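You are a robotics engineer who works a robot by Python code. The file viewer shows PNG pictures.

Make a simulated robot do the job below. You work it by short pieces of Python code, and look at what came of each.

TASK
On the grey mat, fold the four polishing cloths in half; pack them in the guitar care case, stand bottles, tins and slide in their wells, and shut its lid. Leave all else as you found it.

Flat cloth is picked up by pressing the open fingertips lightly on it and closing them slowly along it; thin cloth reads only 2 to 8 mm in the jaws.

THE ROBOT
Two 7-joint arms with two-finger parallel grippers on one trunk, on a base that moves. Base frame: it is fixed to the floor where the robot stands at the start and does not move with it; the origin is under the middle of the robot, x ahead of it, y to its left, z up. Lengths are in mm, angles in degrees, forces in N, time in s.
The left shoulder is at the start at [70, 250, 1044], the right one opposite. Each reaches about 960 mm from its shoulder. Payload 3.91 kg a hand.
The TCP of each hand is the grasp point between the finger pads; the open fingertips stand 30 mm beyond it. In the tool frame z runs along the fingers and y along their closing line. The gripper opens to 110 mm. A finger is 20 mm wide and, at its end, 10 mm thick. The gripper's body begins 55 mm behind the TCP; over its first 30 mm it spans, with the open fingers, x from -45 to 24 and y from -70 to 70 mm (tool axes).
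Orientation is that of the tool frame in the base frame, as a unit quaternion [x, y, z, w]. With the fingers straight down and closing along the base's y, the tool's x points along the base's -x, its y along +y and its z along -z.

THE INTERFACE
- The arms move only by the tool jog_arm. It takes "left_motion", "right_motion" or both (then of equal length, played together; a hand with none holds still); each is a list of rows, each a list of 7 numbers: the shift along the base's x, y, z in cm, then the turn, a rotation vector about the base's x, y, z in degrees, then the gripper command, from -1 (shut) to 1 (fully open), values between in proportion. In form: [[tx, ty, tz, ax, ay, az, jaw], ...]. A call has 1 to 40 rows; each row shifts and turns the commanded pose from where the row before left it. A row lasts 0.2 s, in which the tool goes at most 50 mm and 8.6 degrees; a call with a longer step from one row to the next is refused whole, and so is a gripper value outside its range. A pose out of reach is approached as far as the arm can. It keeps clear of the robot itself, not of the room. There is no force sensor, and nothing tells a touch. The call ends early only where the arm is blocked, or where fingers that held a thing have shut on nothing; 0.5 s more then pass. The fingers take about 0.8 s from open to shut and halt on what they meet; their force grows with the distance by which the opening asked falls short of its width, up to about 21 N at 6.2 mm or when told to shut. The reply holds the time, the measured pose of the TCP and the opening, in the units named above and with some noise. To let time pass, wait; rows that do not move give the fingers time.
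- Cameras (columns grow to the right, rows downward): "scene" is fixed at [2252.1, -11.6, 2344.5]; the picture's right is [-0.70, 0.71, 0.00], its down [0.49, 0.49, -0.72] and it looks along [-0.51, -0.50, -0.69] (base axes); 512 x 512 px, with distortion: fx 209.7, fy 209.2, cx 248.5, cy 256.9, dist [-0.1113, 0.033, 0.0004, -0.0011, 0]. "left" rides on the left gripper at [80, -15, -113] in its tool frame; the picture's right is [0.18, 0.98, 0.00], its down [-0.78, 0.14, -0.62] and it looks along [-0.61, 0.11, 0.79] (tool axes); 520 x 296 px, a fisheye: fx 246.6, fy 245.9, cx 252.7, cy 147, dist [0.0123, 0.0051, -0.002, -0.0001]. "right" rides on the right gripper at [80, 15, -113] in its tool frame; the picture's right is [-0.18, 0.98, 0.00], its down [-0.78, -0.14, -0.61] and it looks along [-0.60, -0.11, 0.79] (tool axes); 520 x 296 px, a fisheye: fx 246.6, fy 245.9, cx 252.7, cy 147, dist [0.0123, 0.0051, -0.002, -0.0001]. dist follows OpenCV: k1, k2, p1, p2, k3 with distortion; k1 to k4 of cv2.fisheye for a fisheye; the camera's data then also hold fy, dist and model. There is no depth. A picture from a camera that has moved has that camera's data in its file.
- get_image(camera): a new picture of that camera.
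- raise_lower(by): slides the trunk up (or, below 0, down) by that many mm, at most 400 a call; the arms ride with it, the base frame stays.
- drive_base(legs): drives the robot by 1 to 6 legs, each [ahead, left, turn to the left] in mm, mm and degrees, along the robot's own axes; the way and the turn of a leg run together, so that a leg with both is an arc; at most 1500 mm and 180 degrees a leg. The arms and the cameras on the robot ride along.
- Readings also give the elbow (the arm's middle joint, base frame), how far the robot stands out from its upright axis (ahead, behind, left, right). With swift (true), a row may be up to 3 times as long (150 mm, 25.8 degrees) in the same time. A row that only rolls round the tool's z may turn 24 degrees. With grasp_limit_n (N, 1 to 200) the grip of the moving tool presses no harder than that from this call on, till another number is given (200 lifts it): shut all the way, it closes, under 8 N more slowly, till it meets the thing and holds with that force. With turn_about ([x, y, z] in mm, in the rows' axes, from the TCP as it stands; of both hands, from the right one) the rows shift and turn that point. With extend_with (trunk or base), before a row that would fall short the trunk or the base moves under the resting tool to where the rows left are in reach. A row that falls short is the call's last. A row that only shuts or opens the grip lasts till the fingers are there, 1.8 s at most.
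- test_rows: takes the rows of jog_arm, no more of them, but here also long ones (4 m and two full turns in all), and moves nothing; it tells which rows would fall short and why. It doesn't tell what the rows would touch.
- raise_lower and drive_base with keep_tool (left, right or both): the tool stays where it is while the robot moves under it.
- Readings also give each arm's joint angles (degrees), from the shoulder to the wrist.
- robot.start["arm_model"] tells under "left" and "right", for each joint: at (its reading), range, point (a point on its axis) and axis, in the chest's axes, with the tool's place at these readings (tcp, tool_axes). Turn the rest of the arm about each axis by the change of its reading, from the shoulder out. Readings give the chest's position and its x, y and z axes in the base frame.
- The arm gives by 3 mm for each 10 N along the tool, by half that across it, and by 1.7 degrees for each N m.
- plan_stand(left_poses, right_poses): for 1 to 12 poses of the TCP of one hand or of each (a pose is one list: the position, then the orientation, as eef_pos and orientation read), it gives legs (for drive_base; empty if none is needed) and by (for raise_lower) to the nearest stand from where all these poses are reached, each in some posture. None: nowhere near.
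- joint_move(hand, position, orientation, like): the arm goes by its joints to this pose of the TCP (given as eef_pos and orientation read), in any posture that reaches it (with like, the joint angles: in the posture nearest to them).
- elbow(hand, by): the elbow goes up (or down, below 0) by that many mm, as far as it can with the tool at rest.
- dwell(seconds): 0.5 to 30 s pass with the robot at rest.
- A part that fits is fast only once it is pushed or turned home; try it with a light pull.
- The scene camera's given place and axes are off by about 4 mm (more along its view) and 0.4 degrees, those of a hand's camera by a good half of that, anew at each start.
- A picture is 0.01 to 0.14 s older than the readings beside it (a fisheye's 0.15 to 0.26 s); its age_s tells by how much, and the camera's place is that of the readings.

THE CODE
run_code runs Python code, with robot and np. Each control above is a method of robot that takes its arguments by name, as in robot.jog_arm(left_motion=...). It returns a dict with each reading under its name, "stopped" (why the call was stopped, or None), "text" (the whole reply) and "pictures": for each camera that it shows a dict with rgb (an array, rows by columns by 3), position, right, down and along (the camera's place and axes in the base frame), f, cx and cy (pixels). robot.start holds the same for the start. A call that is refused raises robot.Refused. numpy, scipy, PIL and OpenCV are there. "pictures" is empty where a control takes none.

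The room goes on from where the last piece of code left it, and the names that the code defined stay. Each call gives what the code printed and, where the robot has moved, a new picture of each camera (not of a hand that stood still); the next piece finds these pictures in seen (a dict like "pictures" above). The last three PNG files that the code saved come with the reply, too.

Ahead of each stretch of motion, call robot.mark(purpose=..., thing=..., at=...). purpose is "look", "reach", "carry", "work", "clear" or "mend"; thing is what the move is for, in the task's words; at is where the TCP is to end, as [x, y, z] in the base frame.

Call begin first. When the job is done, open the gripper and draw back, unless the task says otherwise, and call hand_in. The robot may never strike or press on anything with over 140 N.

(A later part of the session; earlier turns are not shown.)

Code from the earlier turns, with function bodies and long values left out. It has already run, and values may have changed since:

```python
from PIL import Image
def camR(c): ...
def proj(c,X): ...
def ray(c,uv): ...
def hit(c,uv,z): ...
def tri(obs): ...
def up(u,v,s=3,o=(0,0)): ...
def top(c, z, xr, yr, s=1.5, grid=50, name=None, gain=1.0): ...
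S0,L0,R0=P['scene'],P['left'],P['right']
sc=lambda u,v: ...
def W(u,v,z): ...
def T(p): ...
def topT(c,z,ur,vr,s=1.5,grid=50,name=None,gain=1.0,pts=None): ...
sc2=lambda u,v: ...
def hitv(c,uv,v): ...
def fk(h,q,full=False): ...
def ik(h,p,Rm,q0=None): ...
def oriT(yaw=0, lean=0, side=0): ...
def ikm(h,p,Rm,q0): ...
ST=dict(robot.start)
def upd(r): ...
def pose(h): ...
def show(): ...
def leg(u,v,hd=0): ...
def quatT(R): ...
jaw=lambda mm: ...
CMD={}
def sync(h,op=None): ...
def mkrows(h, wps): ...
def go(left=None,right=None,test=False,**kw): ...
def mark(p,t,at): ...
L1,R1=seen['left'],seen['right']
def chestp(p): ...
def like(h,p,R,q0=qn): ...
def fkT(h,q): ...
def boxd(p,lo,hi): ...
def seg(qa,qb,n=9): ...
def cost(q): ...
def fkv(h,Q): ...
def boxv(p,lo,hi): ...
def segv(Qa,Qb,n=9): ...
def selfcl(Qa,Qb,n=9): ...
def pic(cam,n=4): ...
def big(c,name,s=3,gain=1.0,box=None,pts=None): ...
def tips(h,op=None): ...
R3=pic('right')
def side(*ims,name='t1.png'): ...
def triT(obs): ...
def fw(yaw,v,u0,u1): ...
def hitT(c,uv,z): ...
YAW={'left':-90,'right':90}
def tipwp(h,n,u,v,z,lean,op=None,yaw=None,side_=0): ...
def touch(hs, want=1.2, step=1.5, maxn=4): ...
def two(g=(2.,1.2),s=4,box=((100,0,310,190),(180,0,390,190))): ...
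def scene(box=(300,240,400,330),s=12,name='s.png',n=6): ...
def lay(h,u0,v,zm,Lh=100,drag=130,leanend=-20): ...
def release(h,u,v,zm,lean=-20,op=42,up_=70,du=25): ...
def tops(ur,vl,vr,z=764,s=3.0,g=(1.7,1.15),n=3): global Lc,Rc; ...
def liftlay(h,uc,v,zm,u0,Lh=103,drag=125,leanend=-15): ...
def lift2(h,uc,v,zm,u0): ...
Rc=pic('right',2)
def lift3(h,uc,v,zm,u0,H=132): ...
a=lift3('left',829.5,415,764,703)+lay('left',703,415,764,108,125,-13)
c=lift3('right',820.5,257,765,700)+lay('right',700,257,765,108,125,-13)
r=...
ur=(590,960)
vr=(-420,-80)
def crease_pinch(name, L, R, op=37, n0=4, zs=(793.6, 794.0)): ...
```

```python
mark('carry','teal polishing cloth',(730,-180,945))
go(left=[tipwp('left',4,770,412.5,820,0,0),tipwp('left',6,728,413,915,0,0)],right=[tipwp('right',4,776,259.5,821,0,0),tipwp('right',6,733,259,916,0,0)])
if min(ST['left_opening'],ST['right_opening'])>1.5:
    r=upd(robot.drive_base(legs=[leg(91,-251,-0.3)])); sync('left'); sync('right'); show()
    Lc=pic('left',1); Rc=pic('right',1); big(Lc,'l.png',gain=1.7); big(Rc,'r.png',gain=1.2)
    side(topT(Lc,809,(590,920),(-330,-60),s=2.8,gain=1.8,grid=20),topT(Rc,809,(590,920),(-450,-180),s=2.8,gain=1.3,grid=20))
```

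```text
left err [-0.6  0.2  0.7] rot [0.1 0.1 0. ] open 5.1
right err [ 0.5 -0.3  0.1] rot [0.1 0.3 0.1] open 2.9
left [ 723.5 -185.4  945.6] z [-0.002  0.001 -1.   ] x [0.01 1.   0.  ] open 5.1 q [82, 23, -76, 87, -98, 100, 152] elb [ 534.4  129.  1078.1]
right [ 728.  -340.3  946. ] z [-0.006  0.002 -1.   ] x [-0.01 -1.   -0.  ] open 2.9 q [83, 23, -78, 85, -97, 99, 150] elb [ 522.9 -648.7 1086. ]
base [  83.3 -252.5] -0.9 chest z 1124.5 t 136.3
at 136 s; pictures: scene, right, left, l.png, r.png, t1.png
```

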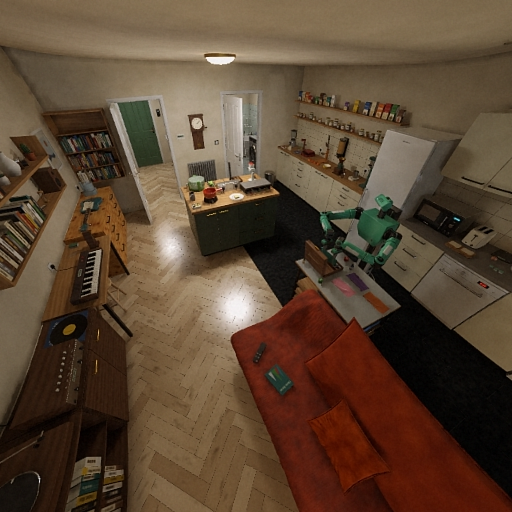

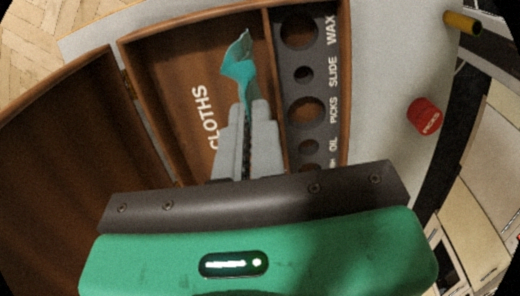

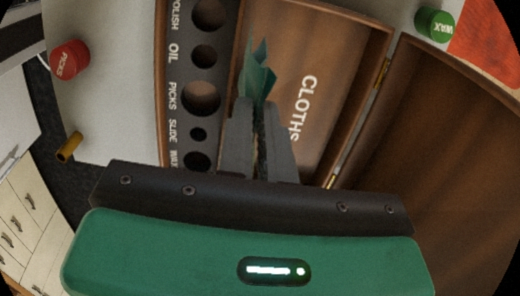

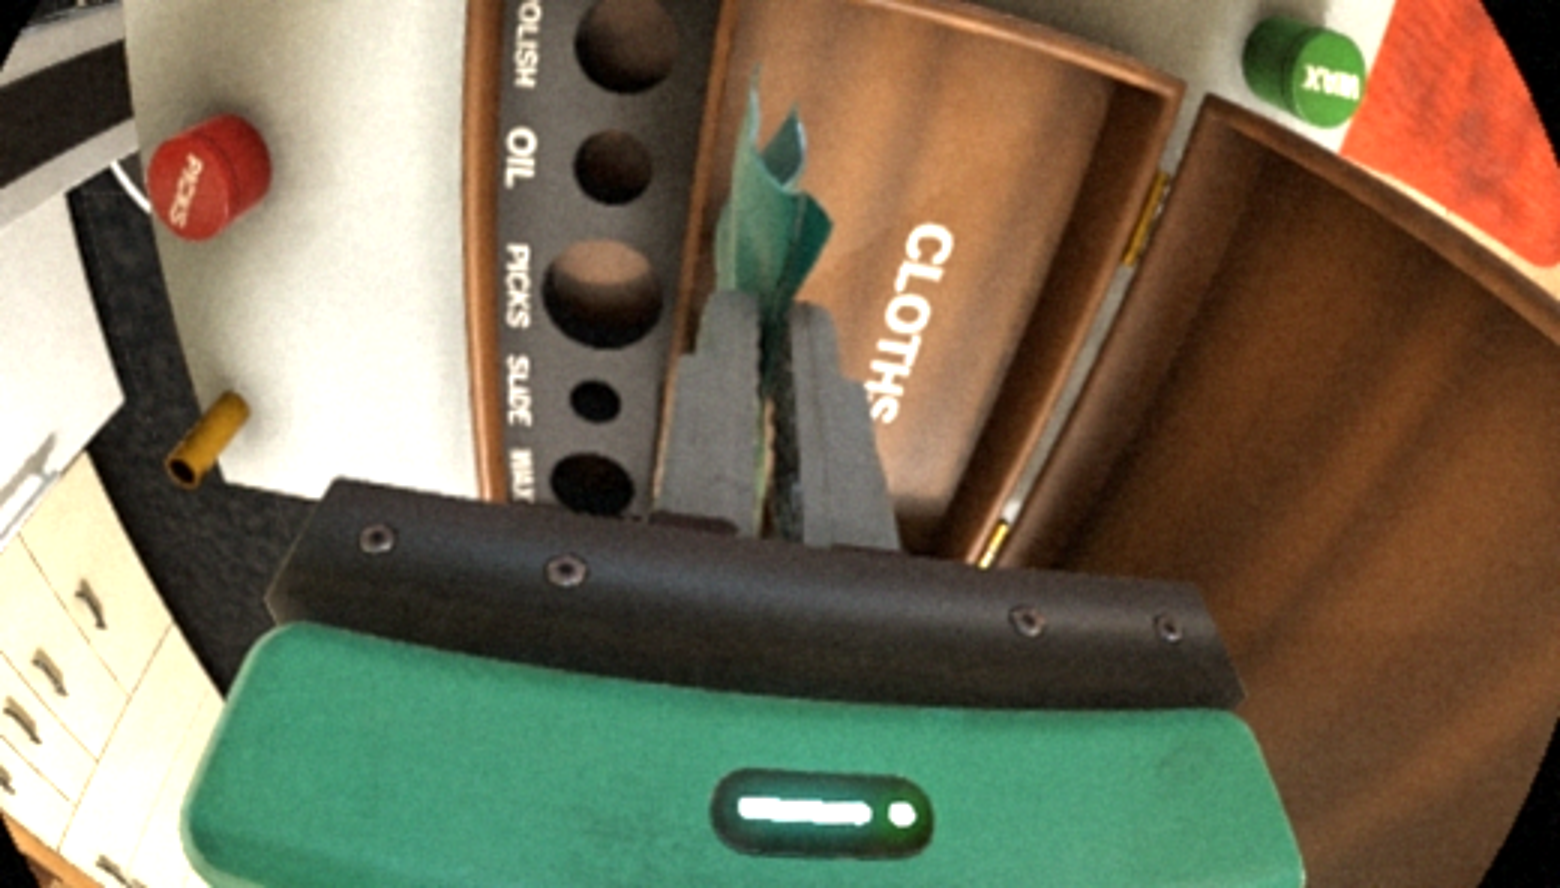

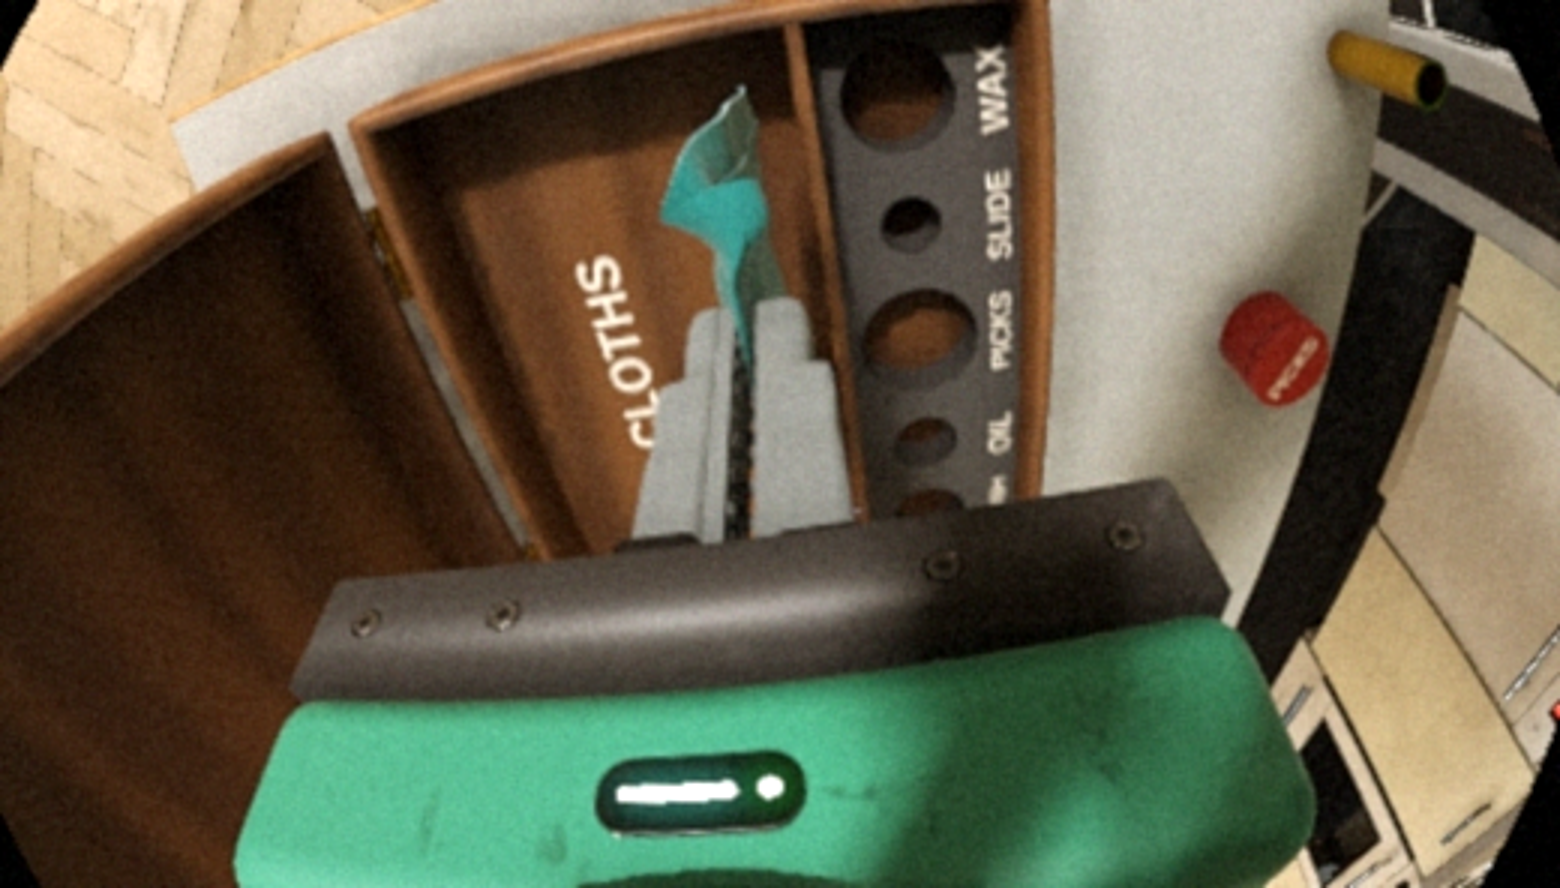

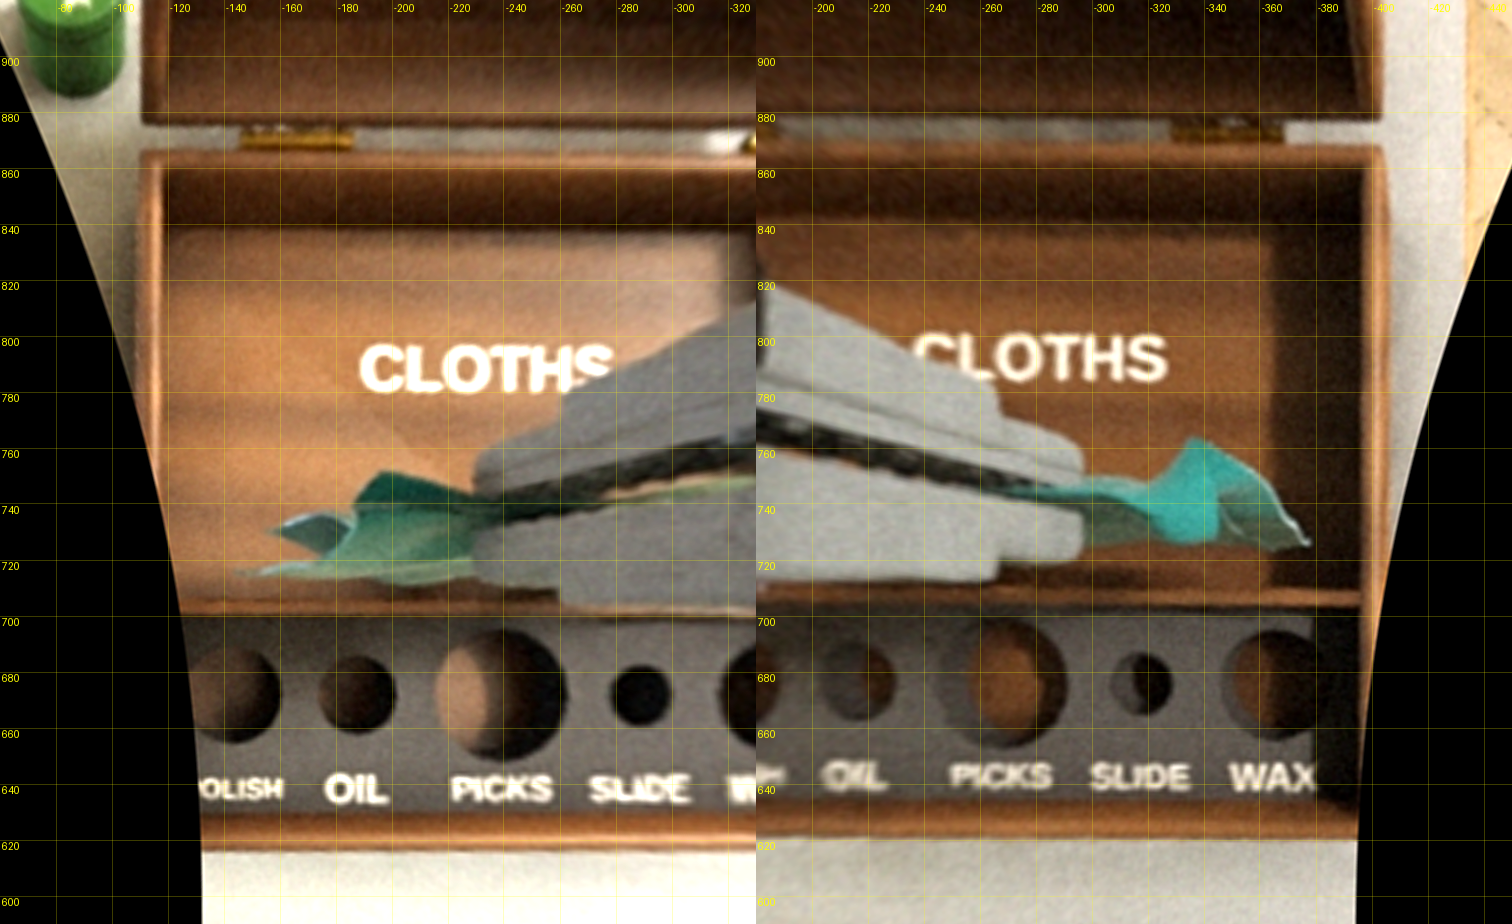

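```python
LW,RW=Lc,Rc
def drape(h,u0,v,zm,Lh,zfrom):
    dr=Lh+7
    return [tipwp(h,max(3,int((zfrom-zm-Lh)/16)),u0,v,zm+Lh+7,0,0),tipwp(h,2,u0+9,v,zm+Lh-5,0,0),tipwp(h,3,u0+0.44*dr,v,zm+0.70*Lh,-1,0),tipwp(h,3,u0+0.82*dr,v,zm+0.33*Lh,-4,0),tipwp(h,3,u0+dr,v,zm+12,-6,0)]
wl=drape('left',717,-180,768,83,915); wr=drape('right',721,-335,769,83,915)
r=go(left=wl,right=wr,test=True)
if 'every row' in r['text']:
    mark('carry','teal polishing cloth',wl[-1][1])
    go(left=wl,right=wr); show()
    big(pic('left',2),'l.png',gain=1.7); big(pic('right',2),'r.png',gain=1.3)
```

```text
{'left_motion': (15, np.float64(2.0), np.float64(1.0)), 'right_motion': (15, np.float64(2.6), np.float64(1.0))}
every row is in reach
left err [-0.2 -1.   0.2] rot [ 0.1 -0.2 -0. ] open 5.1
right err [ 0.3 -0.7  0.9] rot [-0.   0.   0.2] open 3.2
left [ 810. -181.  810.] z [-0.101  0.001 -0.995] x [0. 1. 0.] open 5.1 q [75, 13, -80, 56, -102, 91, 133] elb [ 543.2   59.4 1027.9]
right [ 814.4 -335.7  811.7] z [-0.105 -0.001 -0.995] x [ 0. -1.  0.] open 3.2 q [76, 10, -82, 52, -100, 90, 130] elb [ 537.4 -561.8 1034. ]
base [  83.4 -252.5] -0.9 chest z 1124.3 t 140.0
at 140 s; pictures: scene, right, left, l.png, r.png
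```

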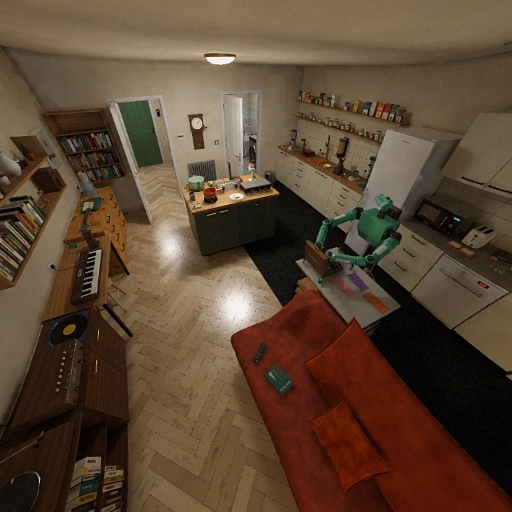

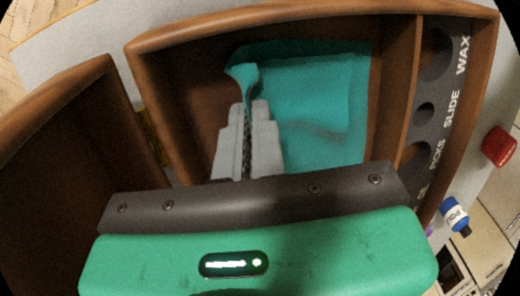

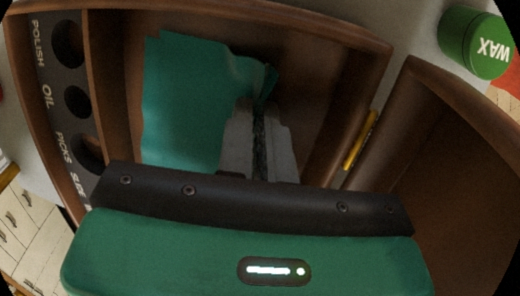

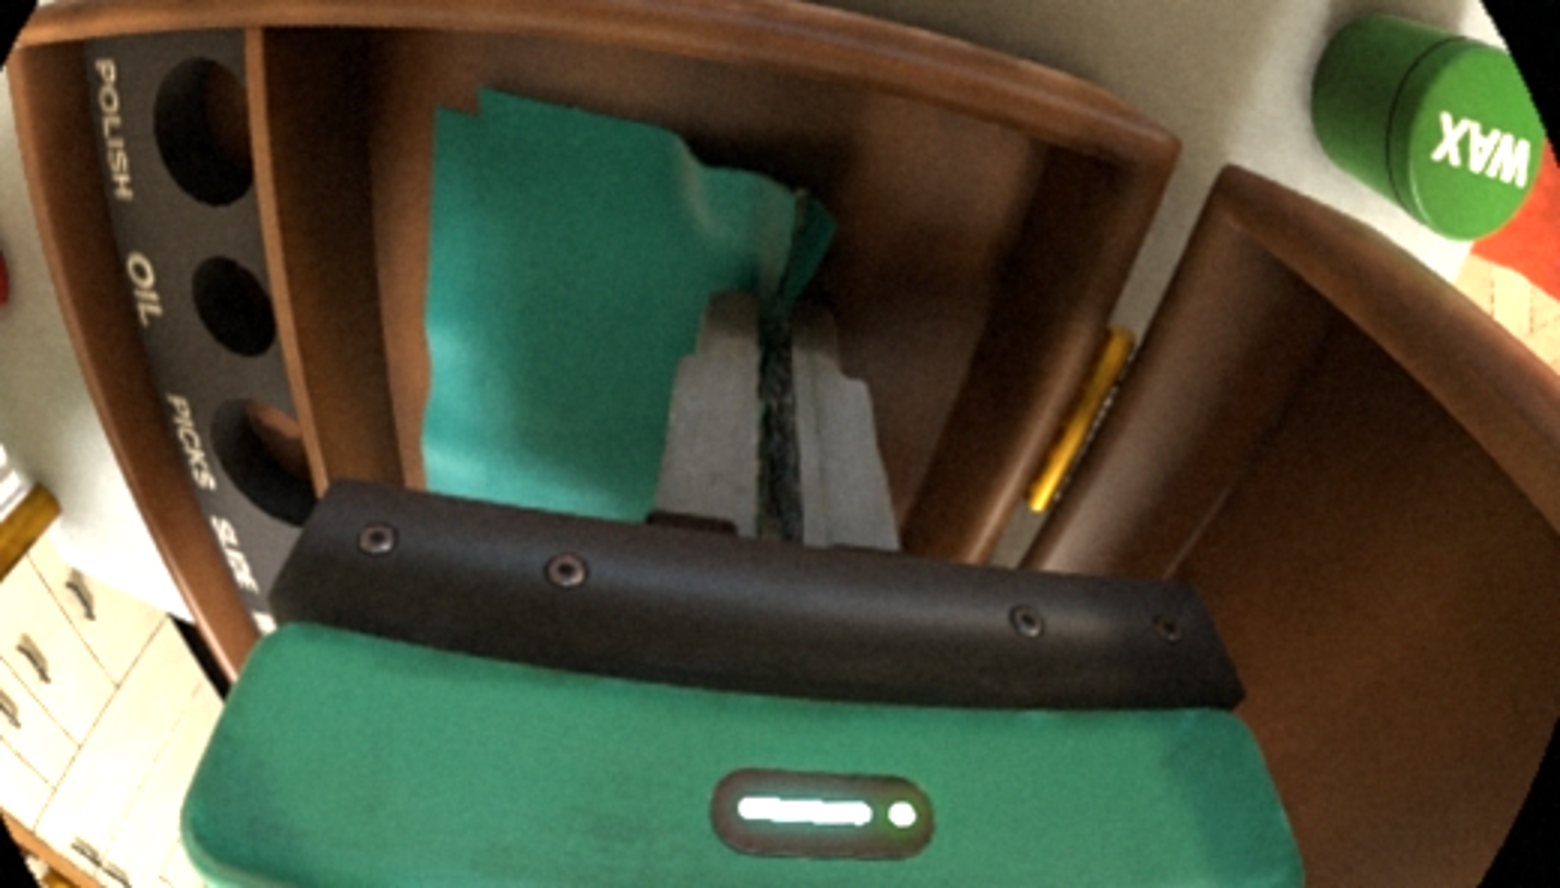

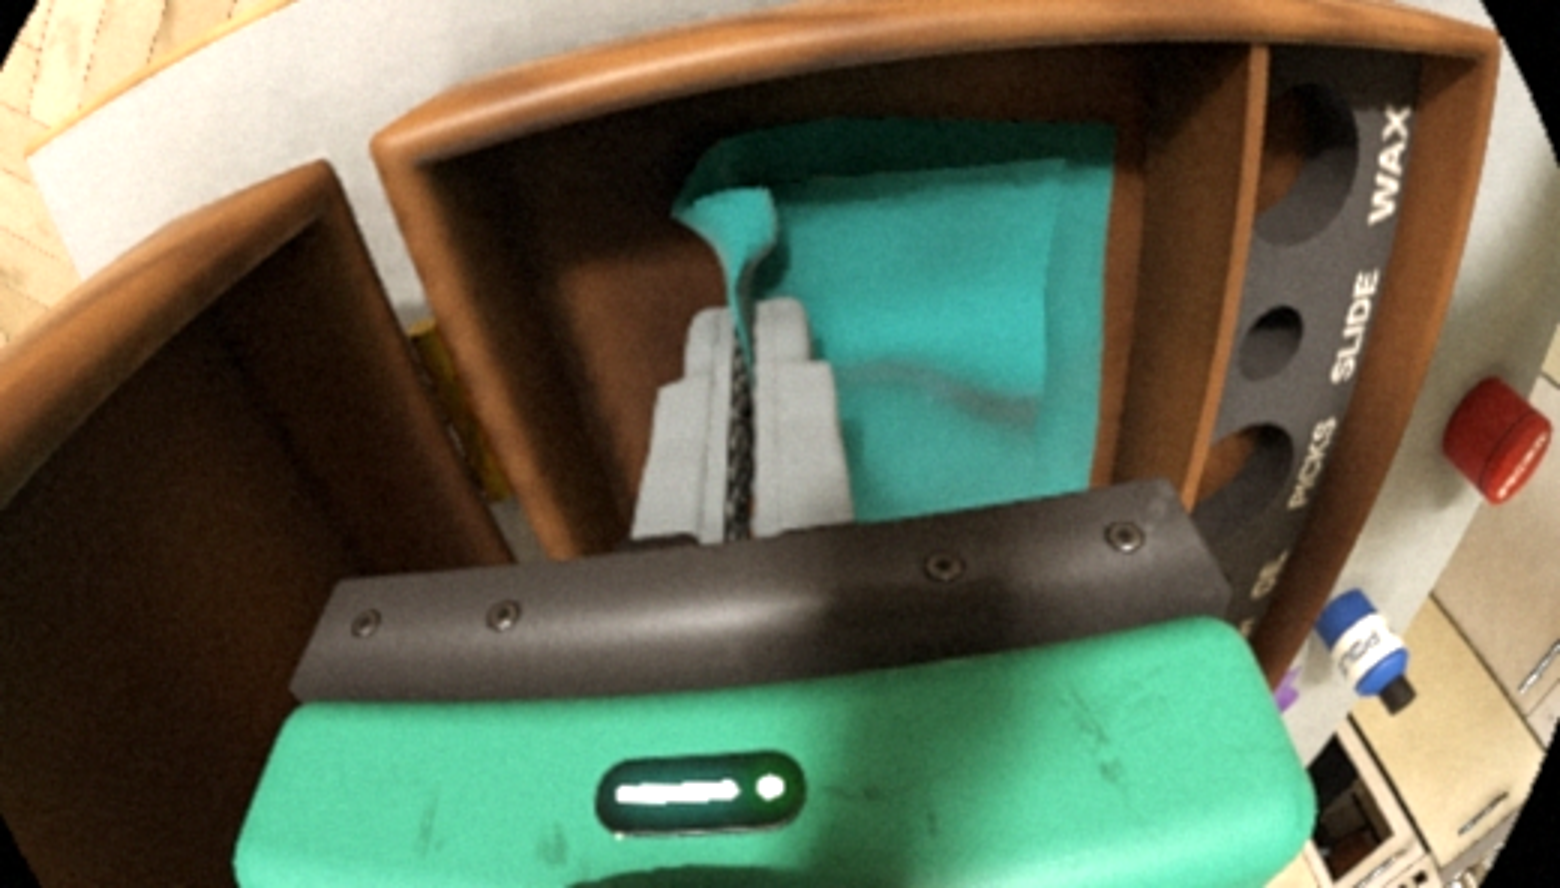

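```python
def rel_case(h,u,v,zm,uend):
    return [tipwp(h,3,u+10,v,zm+15,-6,26),tipwp(h,3,u+17,v,zm+40,-3,26),tipwp(h,3,u+8,v,zm+85,0,30),tipwp(h,4,uend,v,875,0,37)]
LD=pic('left',2); RD=pic('right',2)
wl=rel_case('left',807,-180,768,760); wr=rel_case('right',811,-335,769,764)
mark('clear','teal polishing cloth',wl[-1][1])
go(left=wl,right=wr); show()
tops((680,890),(-330,-90),(-420,-180),z=771,s=3.2,g=(2.0,1.4))
big(Lc,'l.png',gain=1.9); big(Rc,'r.png',gain=1.3);
```

```text
left err [ 0.4 -1.1  0. ] rot [ 0.2 -0.3  0. ] open 35.2
right err [ 0.6 -1.1  0.2] rot [ 0.1 -0.3  0.2] open 37.1
left [ 760.4 -181.1  905. ] z [ 0.005  0.004 -1.   ] x [-0.  1.  0.] open 35.2 q [80, 21, -78, 79, -101, 96, 147] elb [ 537.1  117.1 1063.9]
right [ 764.6 -336.1  905.2] z [ 0.006  0.001 -1.   ] x [ 0. -1. -0.] open 37.1 q [81, 20, -80, 76, -100, 94, 144] elb [ 529.2 -625.9 1071. ]
base [  83.4 -252.5] -0.9 chest z 1124.3 t 143.1
at 143 s; pictures: scene, right, left, t1.png, l.png, r.png
```

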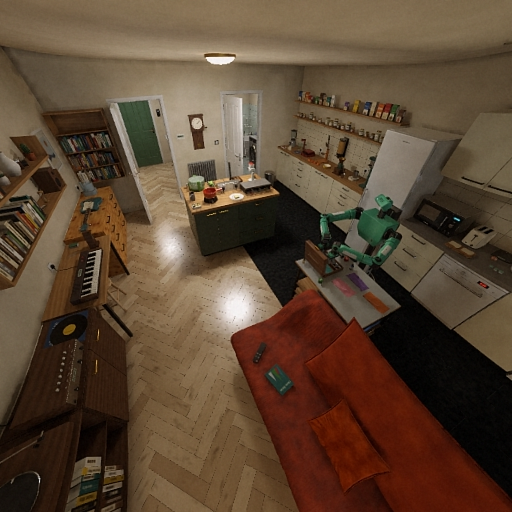

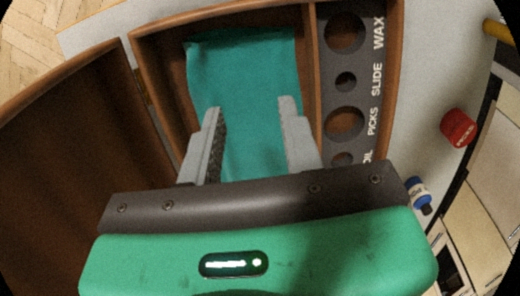

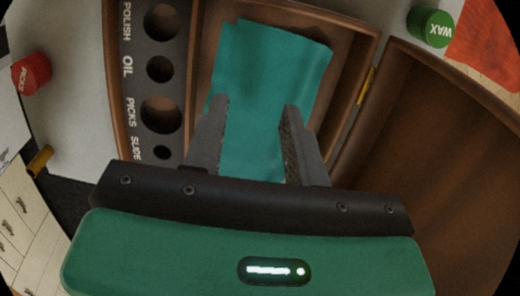

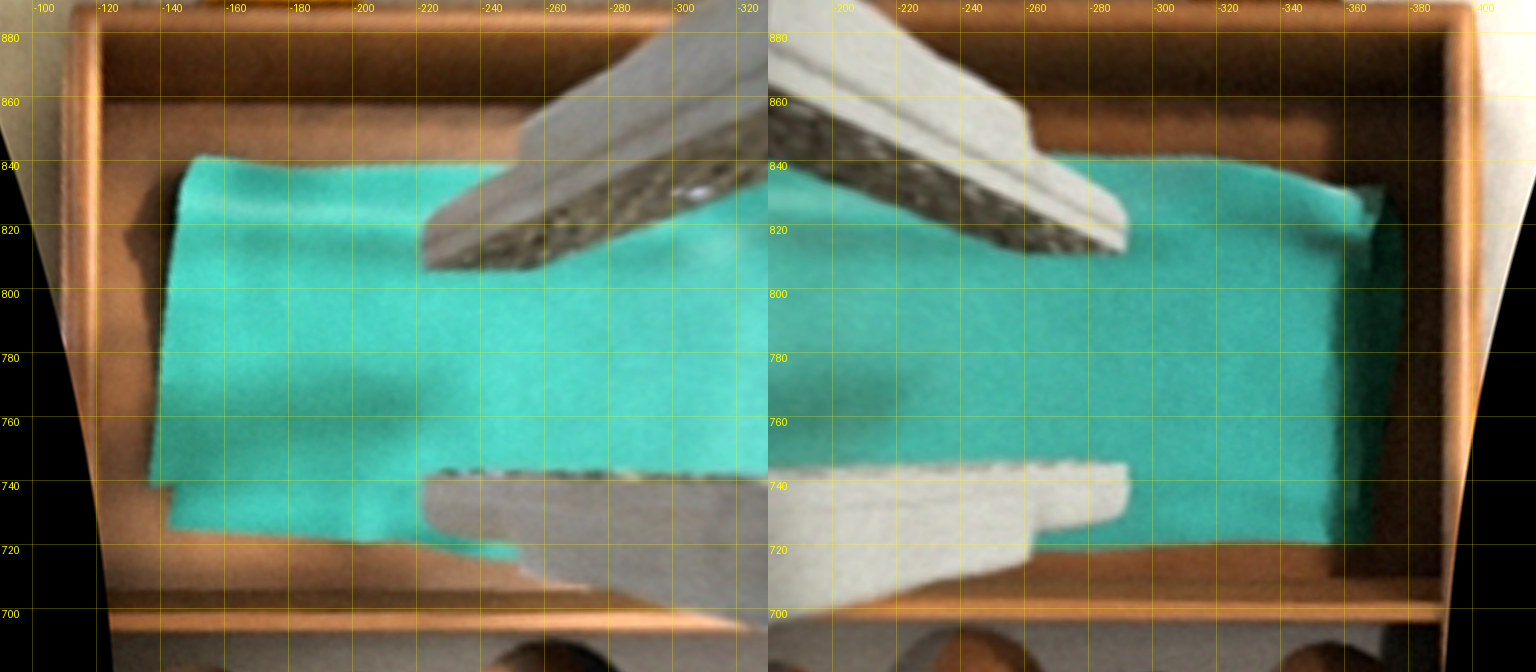

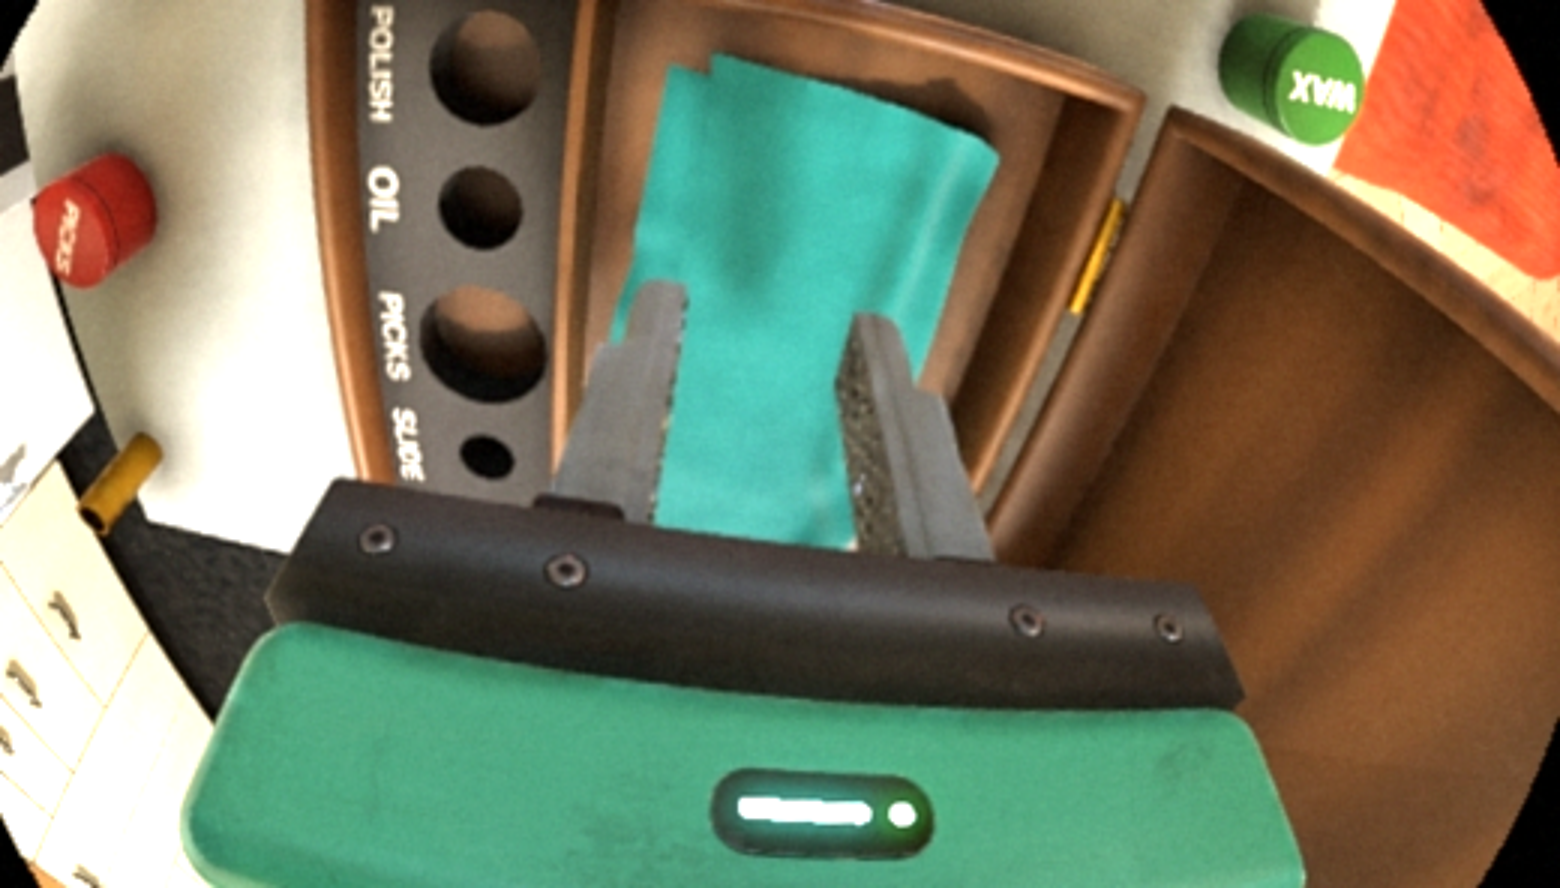

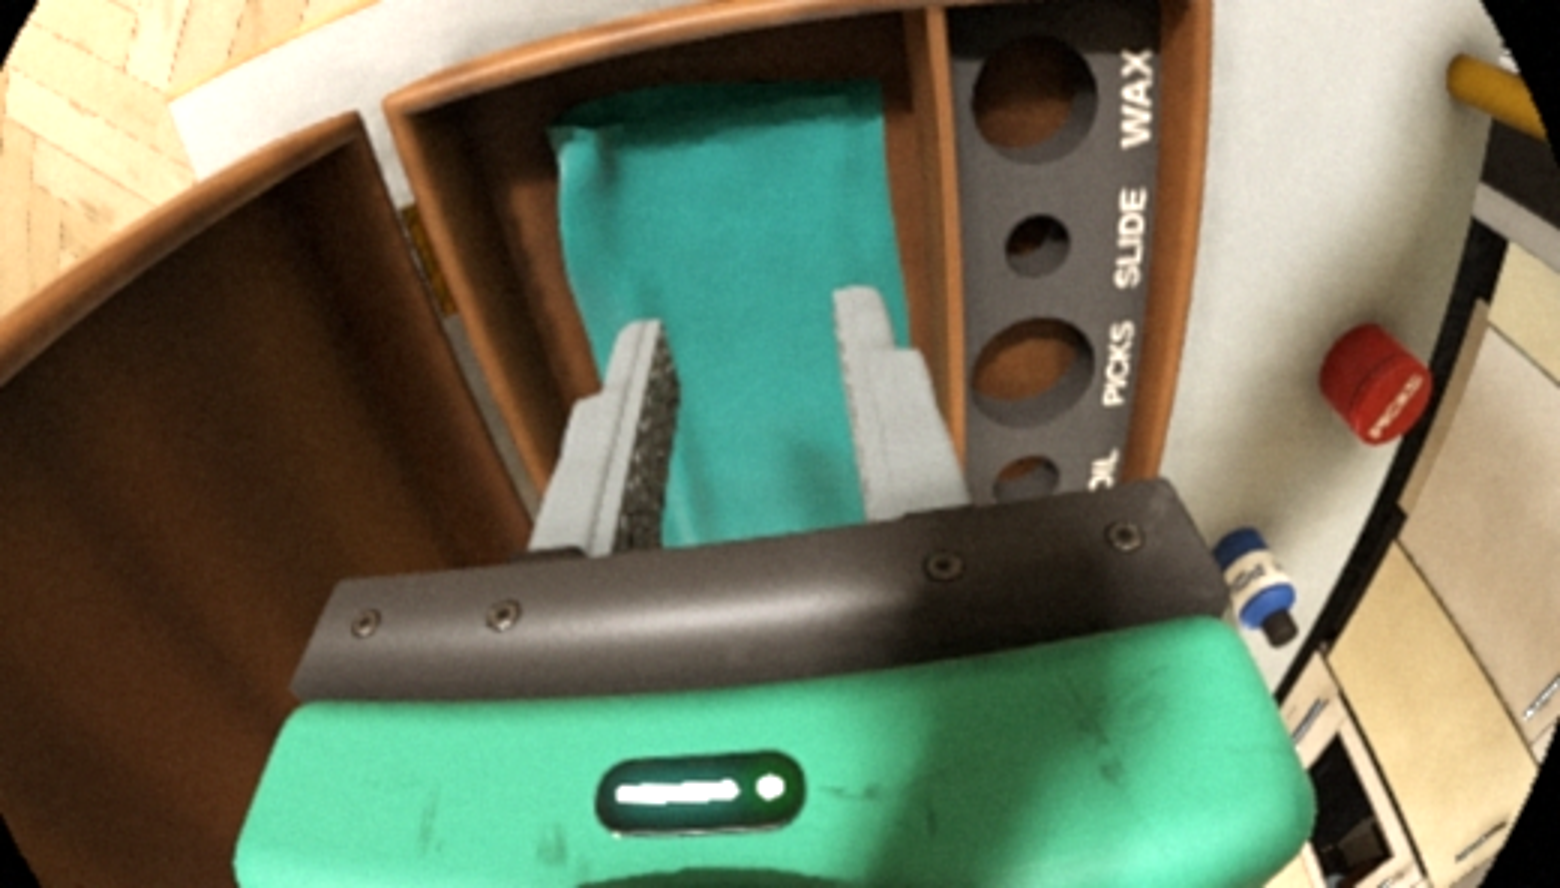

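```python
LE,RE=Lc,Rc
mark('reach','orange polishing cloth',(640,415,810))
r=upd(robot.drive_base(legs=[leg(60,339,-0.3)])); sync('left'); sync('right'); show()
tops((520,720),(260,500),(190,430),z=766,s=3.2,g=(1.5,1.1))
```

```text
left [737.3 407.9 904.9] z [ 0.005  0.004 -1.   ] x [-0.  1.  0.] open 35.2 q [80, 21, -78, 79, -101, 96, 147] elb [ 512.7  705.1 1064. ]
right [742.5 252.7 904.5] z [ 0.005  0.004 -1.   ] x [ 0.01 -1.   -0.  ] open 37.1 q [81, 20, -80, 77, -100, 94, 145] elb [ 508.5  -38.7 1070.8]
base [ 61.8 335.3] -0.6 chest z 1124.5 t 146.5
at 147 s; pictures: scene, right, left, t1.png
```

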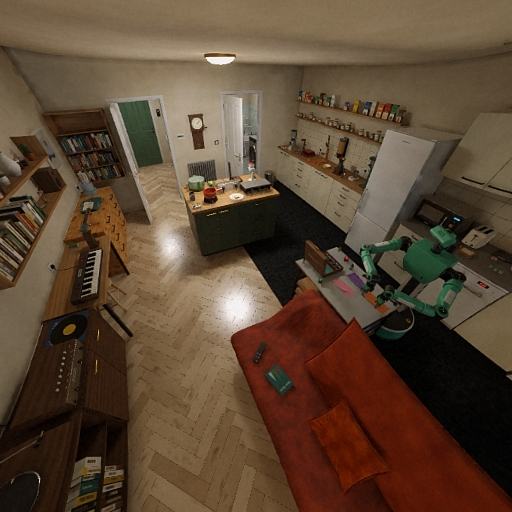

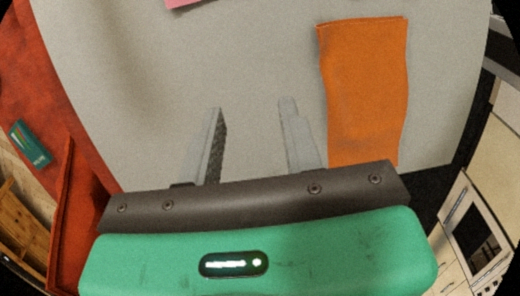

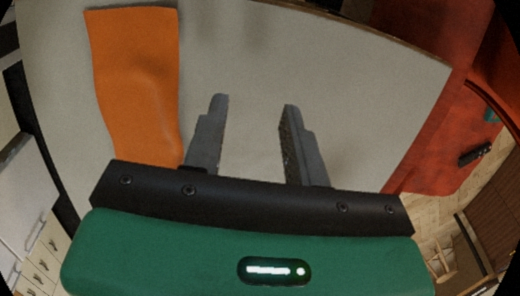

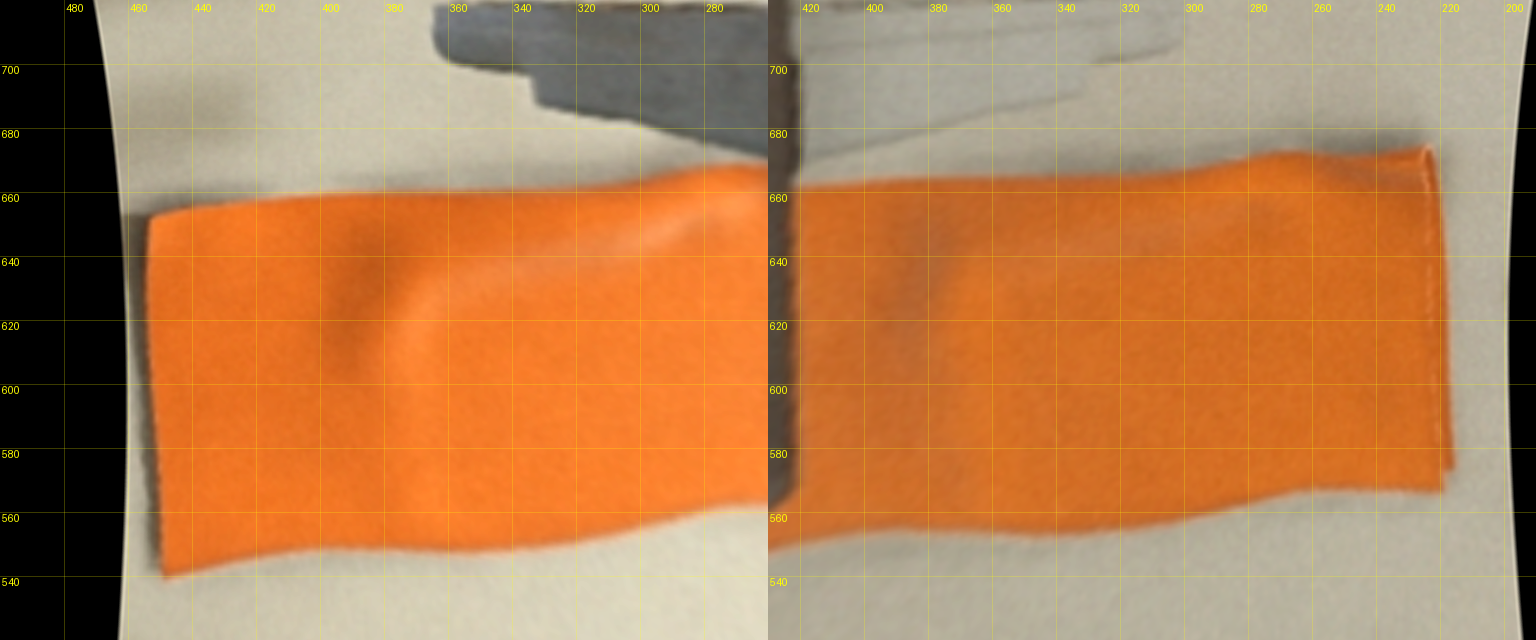

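```python
crease_pinch('orange polishing cloth',(658,413,-2),(672,260,-2),n0=7,zs=(792.8,793.5))
two(g=(1.8,1.2),box=((100,0,310,190),(190,0,400,190)))
```

```text
left err [-0.4  0.9  1. ] rot [ 0.   0.  -0.1] open 37.8
right err [-0.3  0.3  1.7] rot [-0.1  0.3  0. ] open 37.4
left err [-0.5  0.9  1.8] rot [ 0.   0.  -0.1] open 37.8
left err [ 0.7 -0.6  2.4] rot [-0.2 -0.2  0. ] open 2.6
right err [0.9 0.7 2.1] rot [ 0.1 -0.3  0.1] open 8.0
[623.8 413.  792. ] [637.8 260.  793.5]
at 152 s; pictures: scene, right, left, t1.png
```

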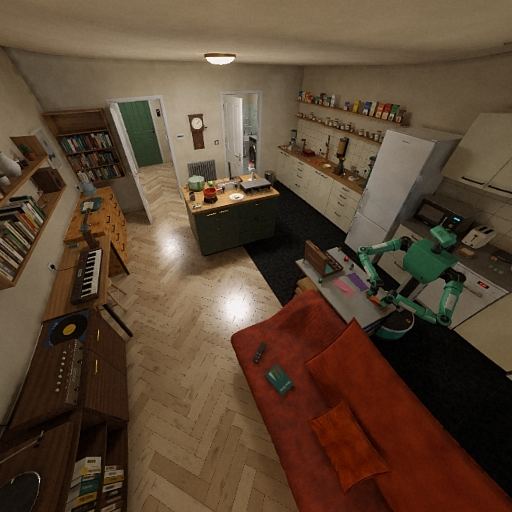

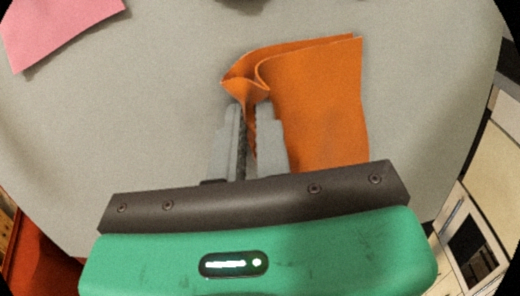

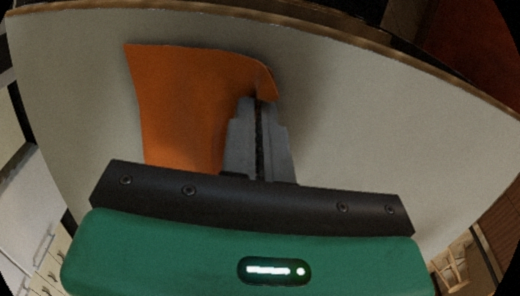

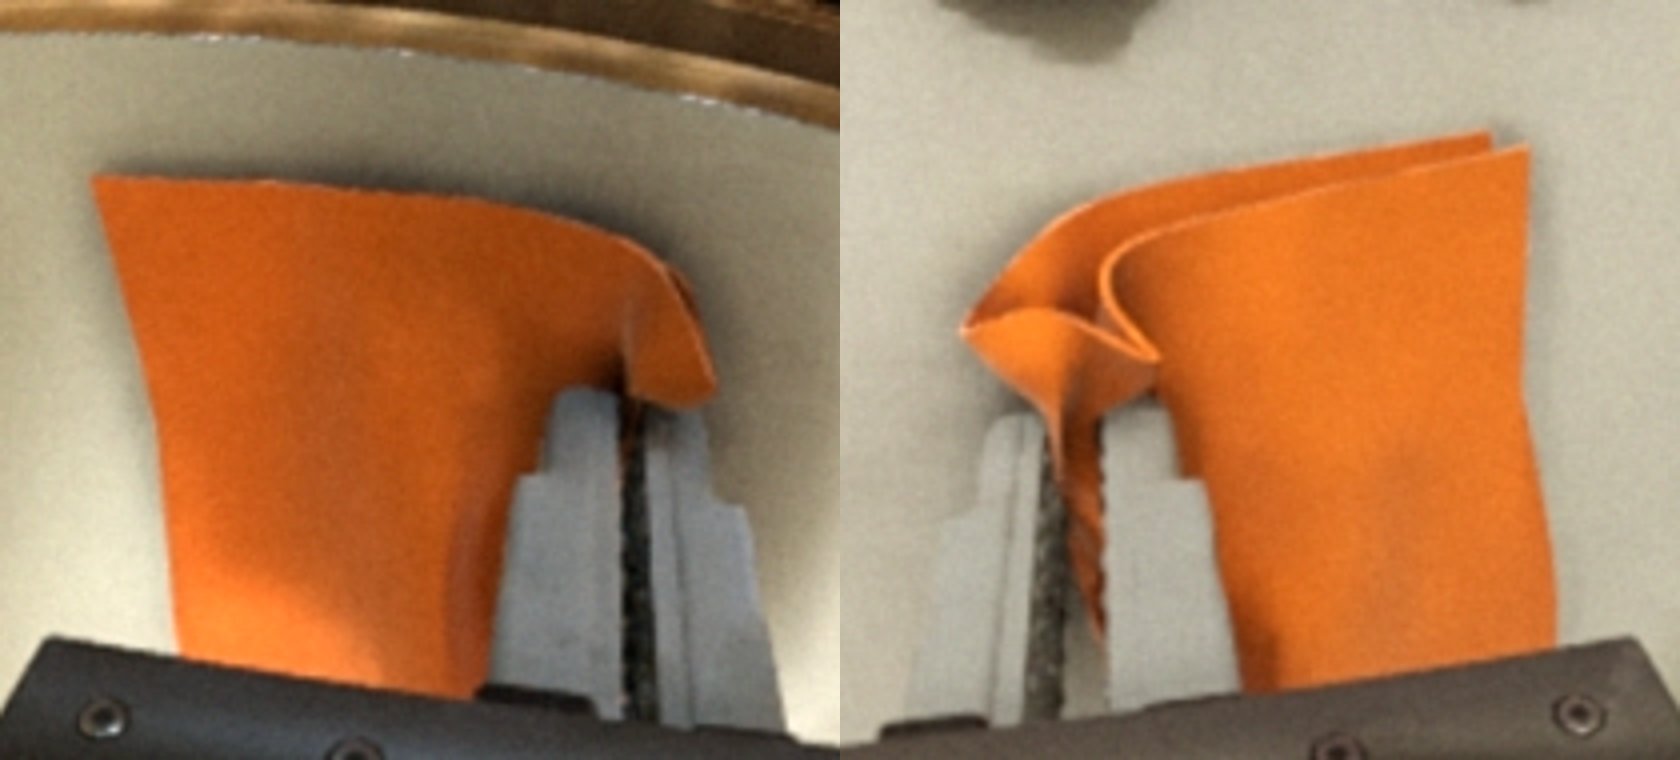

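```python
mark('carry','orange polishing cloth',(722,-180,945))
go(left=[tipwp('left',4,598,413.5,820,0,0),tipwp('left',4,612,414,885,0,0),tipwp('left',6,696,414,915,0,0)],right=[tipwp('right',4,610,259.5,821,0,0),tipwp('right',4,618,259,886,0,0),tipwp('right',6,700,259,916,0,0)])
if min(ST['left_opening'],ST['right_opening'])>1.5:
    r=upd(robot.drive_base(legs=[leg(88,-256,-0.6)])); sync('left'); sync('right'); show()
    Lc=pic('left',1); Rc=pic('right',1)
    side(topT(Lc,809,(590,920),(-330,-60),s=2.8,gain=1.6,grid=20),topT(Rc,809,(590,920),(-450,-180),s=2.8,gain=1.3,grid=20))
```

```text
left err [0.3 0.7 0.4] rot [-0.2 -0.1  0. ] open 2.2
right err [-0.6  0.2  0.3] rot [-0.3  0.1  0.1] open 2.9
left [ 724.6 -172.3  945.2] z [ 0.002 -0.004 -1.   ] x [-0.01  1.   -0.  ] open 2.2 q [82, 25, -76, 89, -98, 100, 153] elb [ 528.9  140.9 1076. ]
right [ 730.2 -327.9  946.3] z [-0.002  0.001 -1.   ] x [ 0.02 -1.   -0.  ] open 2.9 q [83, 22, -77, 86, -98, 99, 152] elb [ 540.1 -643.2 1082.2]
base [  95.4 -261.3] 0.2 chest z 1124.2 t 159.3
at 160 s; pictures: scene, right, left, t1.png
```

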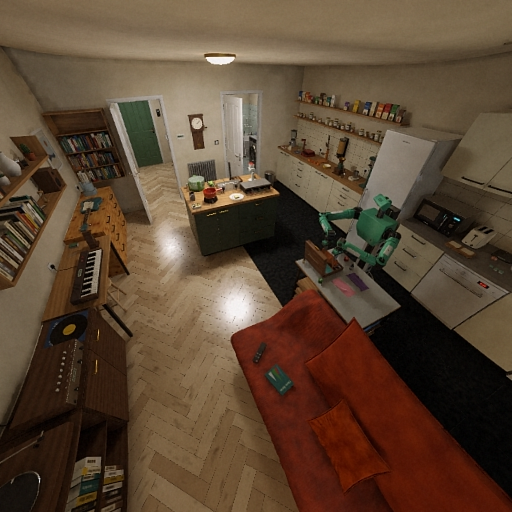

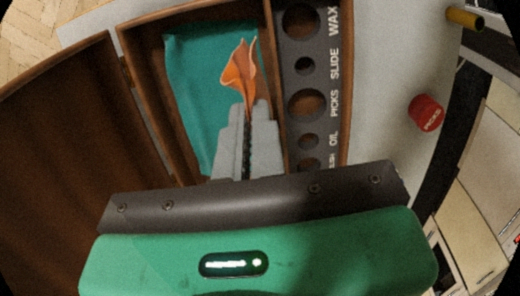

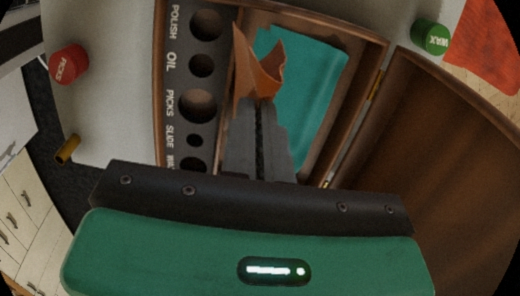

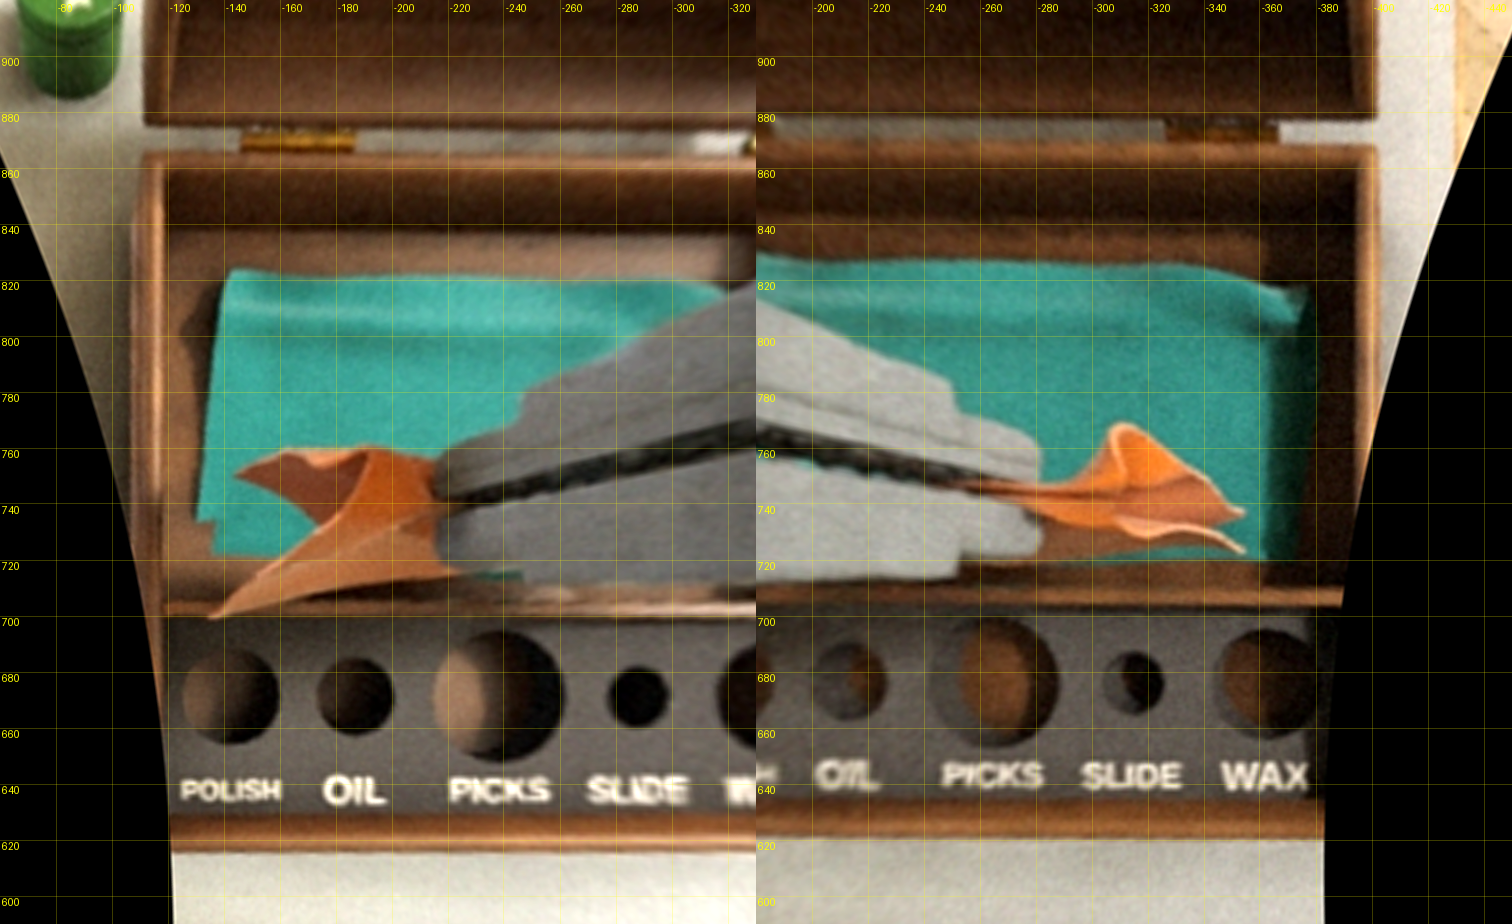

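```python
def drape(h,u0,v,zm,Lh,zfrom,dr):
    return [tipwp(h,max(3,int((zfrom-zm-Lh)/16)),u0,v,zm+Lh+7,0,0),tipwp(h,2,u0+0.12*dr,v,zm+Lh-5,0,0),tipwp(h,3,u0+0.46*dr,v,zm+0.68*Lh,-1,0),tipwp(h,3,u0+0.82*dr,v,zm+0.33*Lh,-4,0),tipwp(h,3,u0+dr,v,zm+12,-6,0)]
wl=drape('left',714,-179,772,80,915,100); wr=drape('right',718,-334.5,773,80,915,100)
r=go(left=wl,right=wr,test=True)
if 'every row' in r['text']:
    mark('carry','orange polishing cloth',wl[-1][1])
    go(left=wl,right=wr)
    big(pic('left',2),'l.png',gain=1.7); big(pic('right',2),'r.png',gain=1.3)
```

```text
{'left_motion': (14, np.float64(2.6), np.float64(1.0)), 'right_motion': (14, np.float64(2.6), np.float64(1.0))}
every row is in reach
left err [0.6 0.2 0.2] rot [-0.  -0.1 -0. ] open 2.2
right err [-0.6  0.5  0.2] rot [-0.1 -0.4 -0.3] open 3.2
at 164 s; pictures: scene, right, left, l.png, r.png
```

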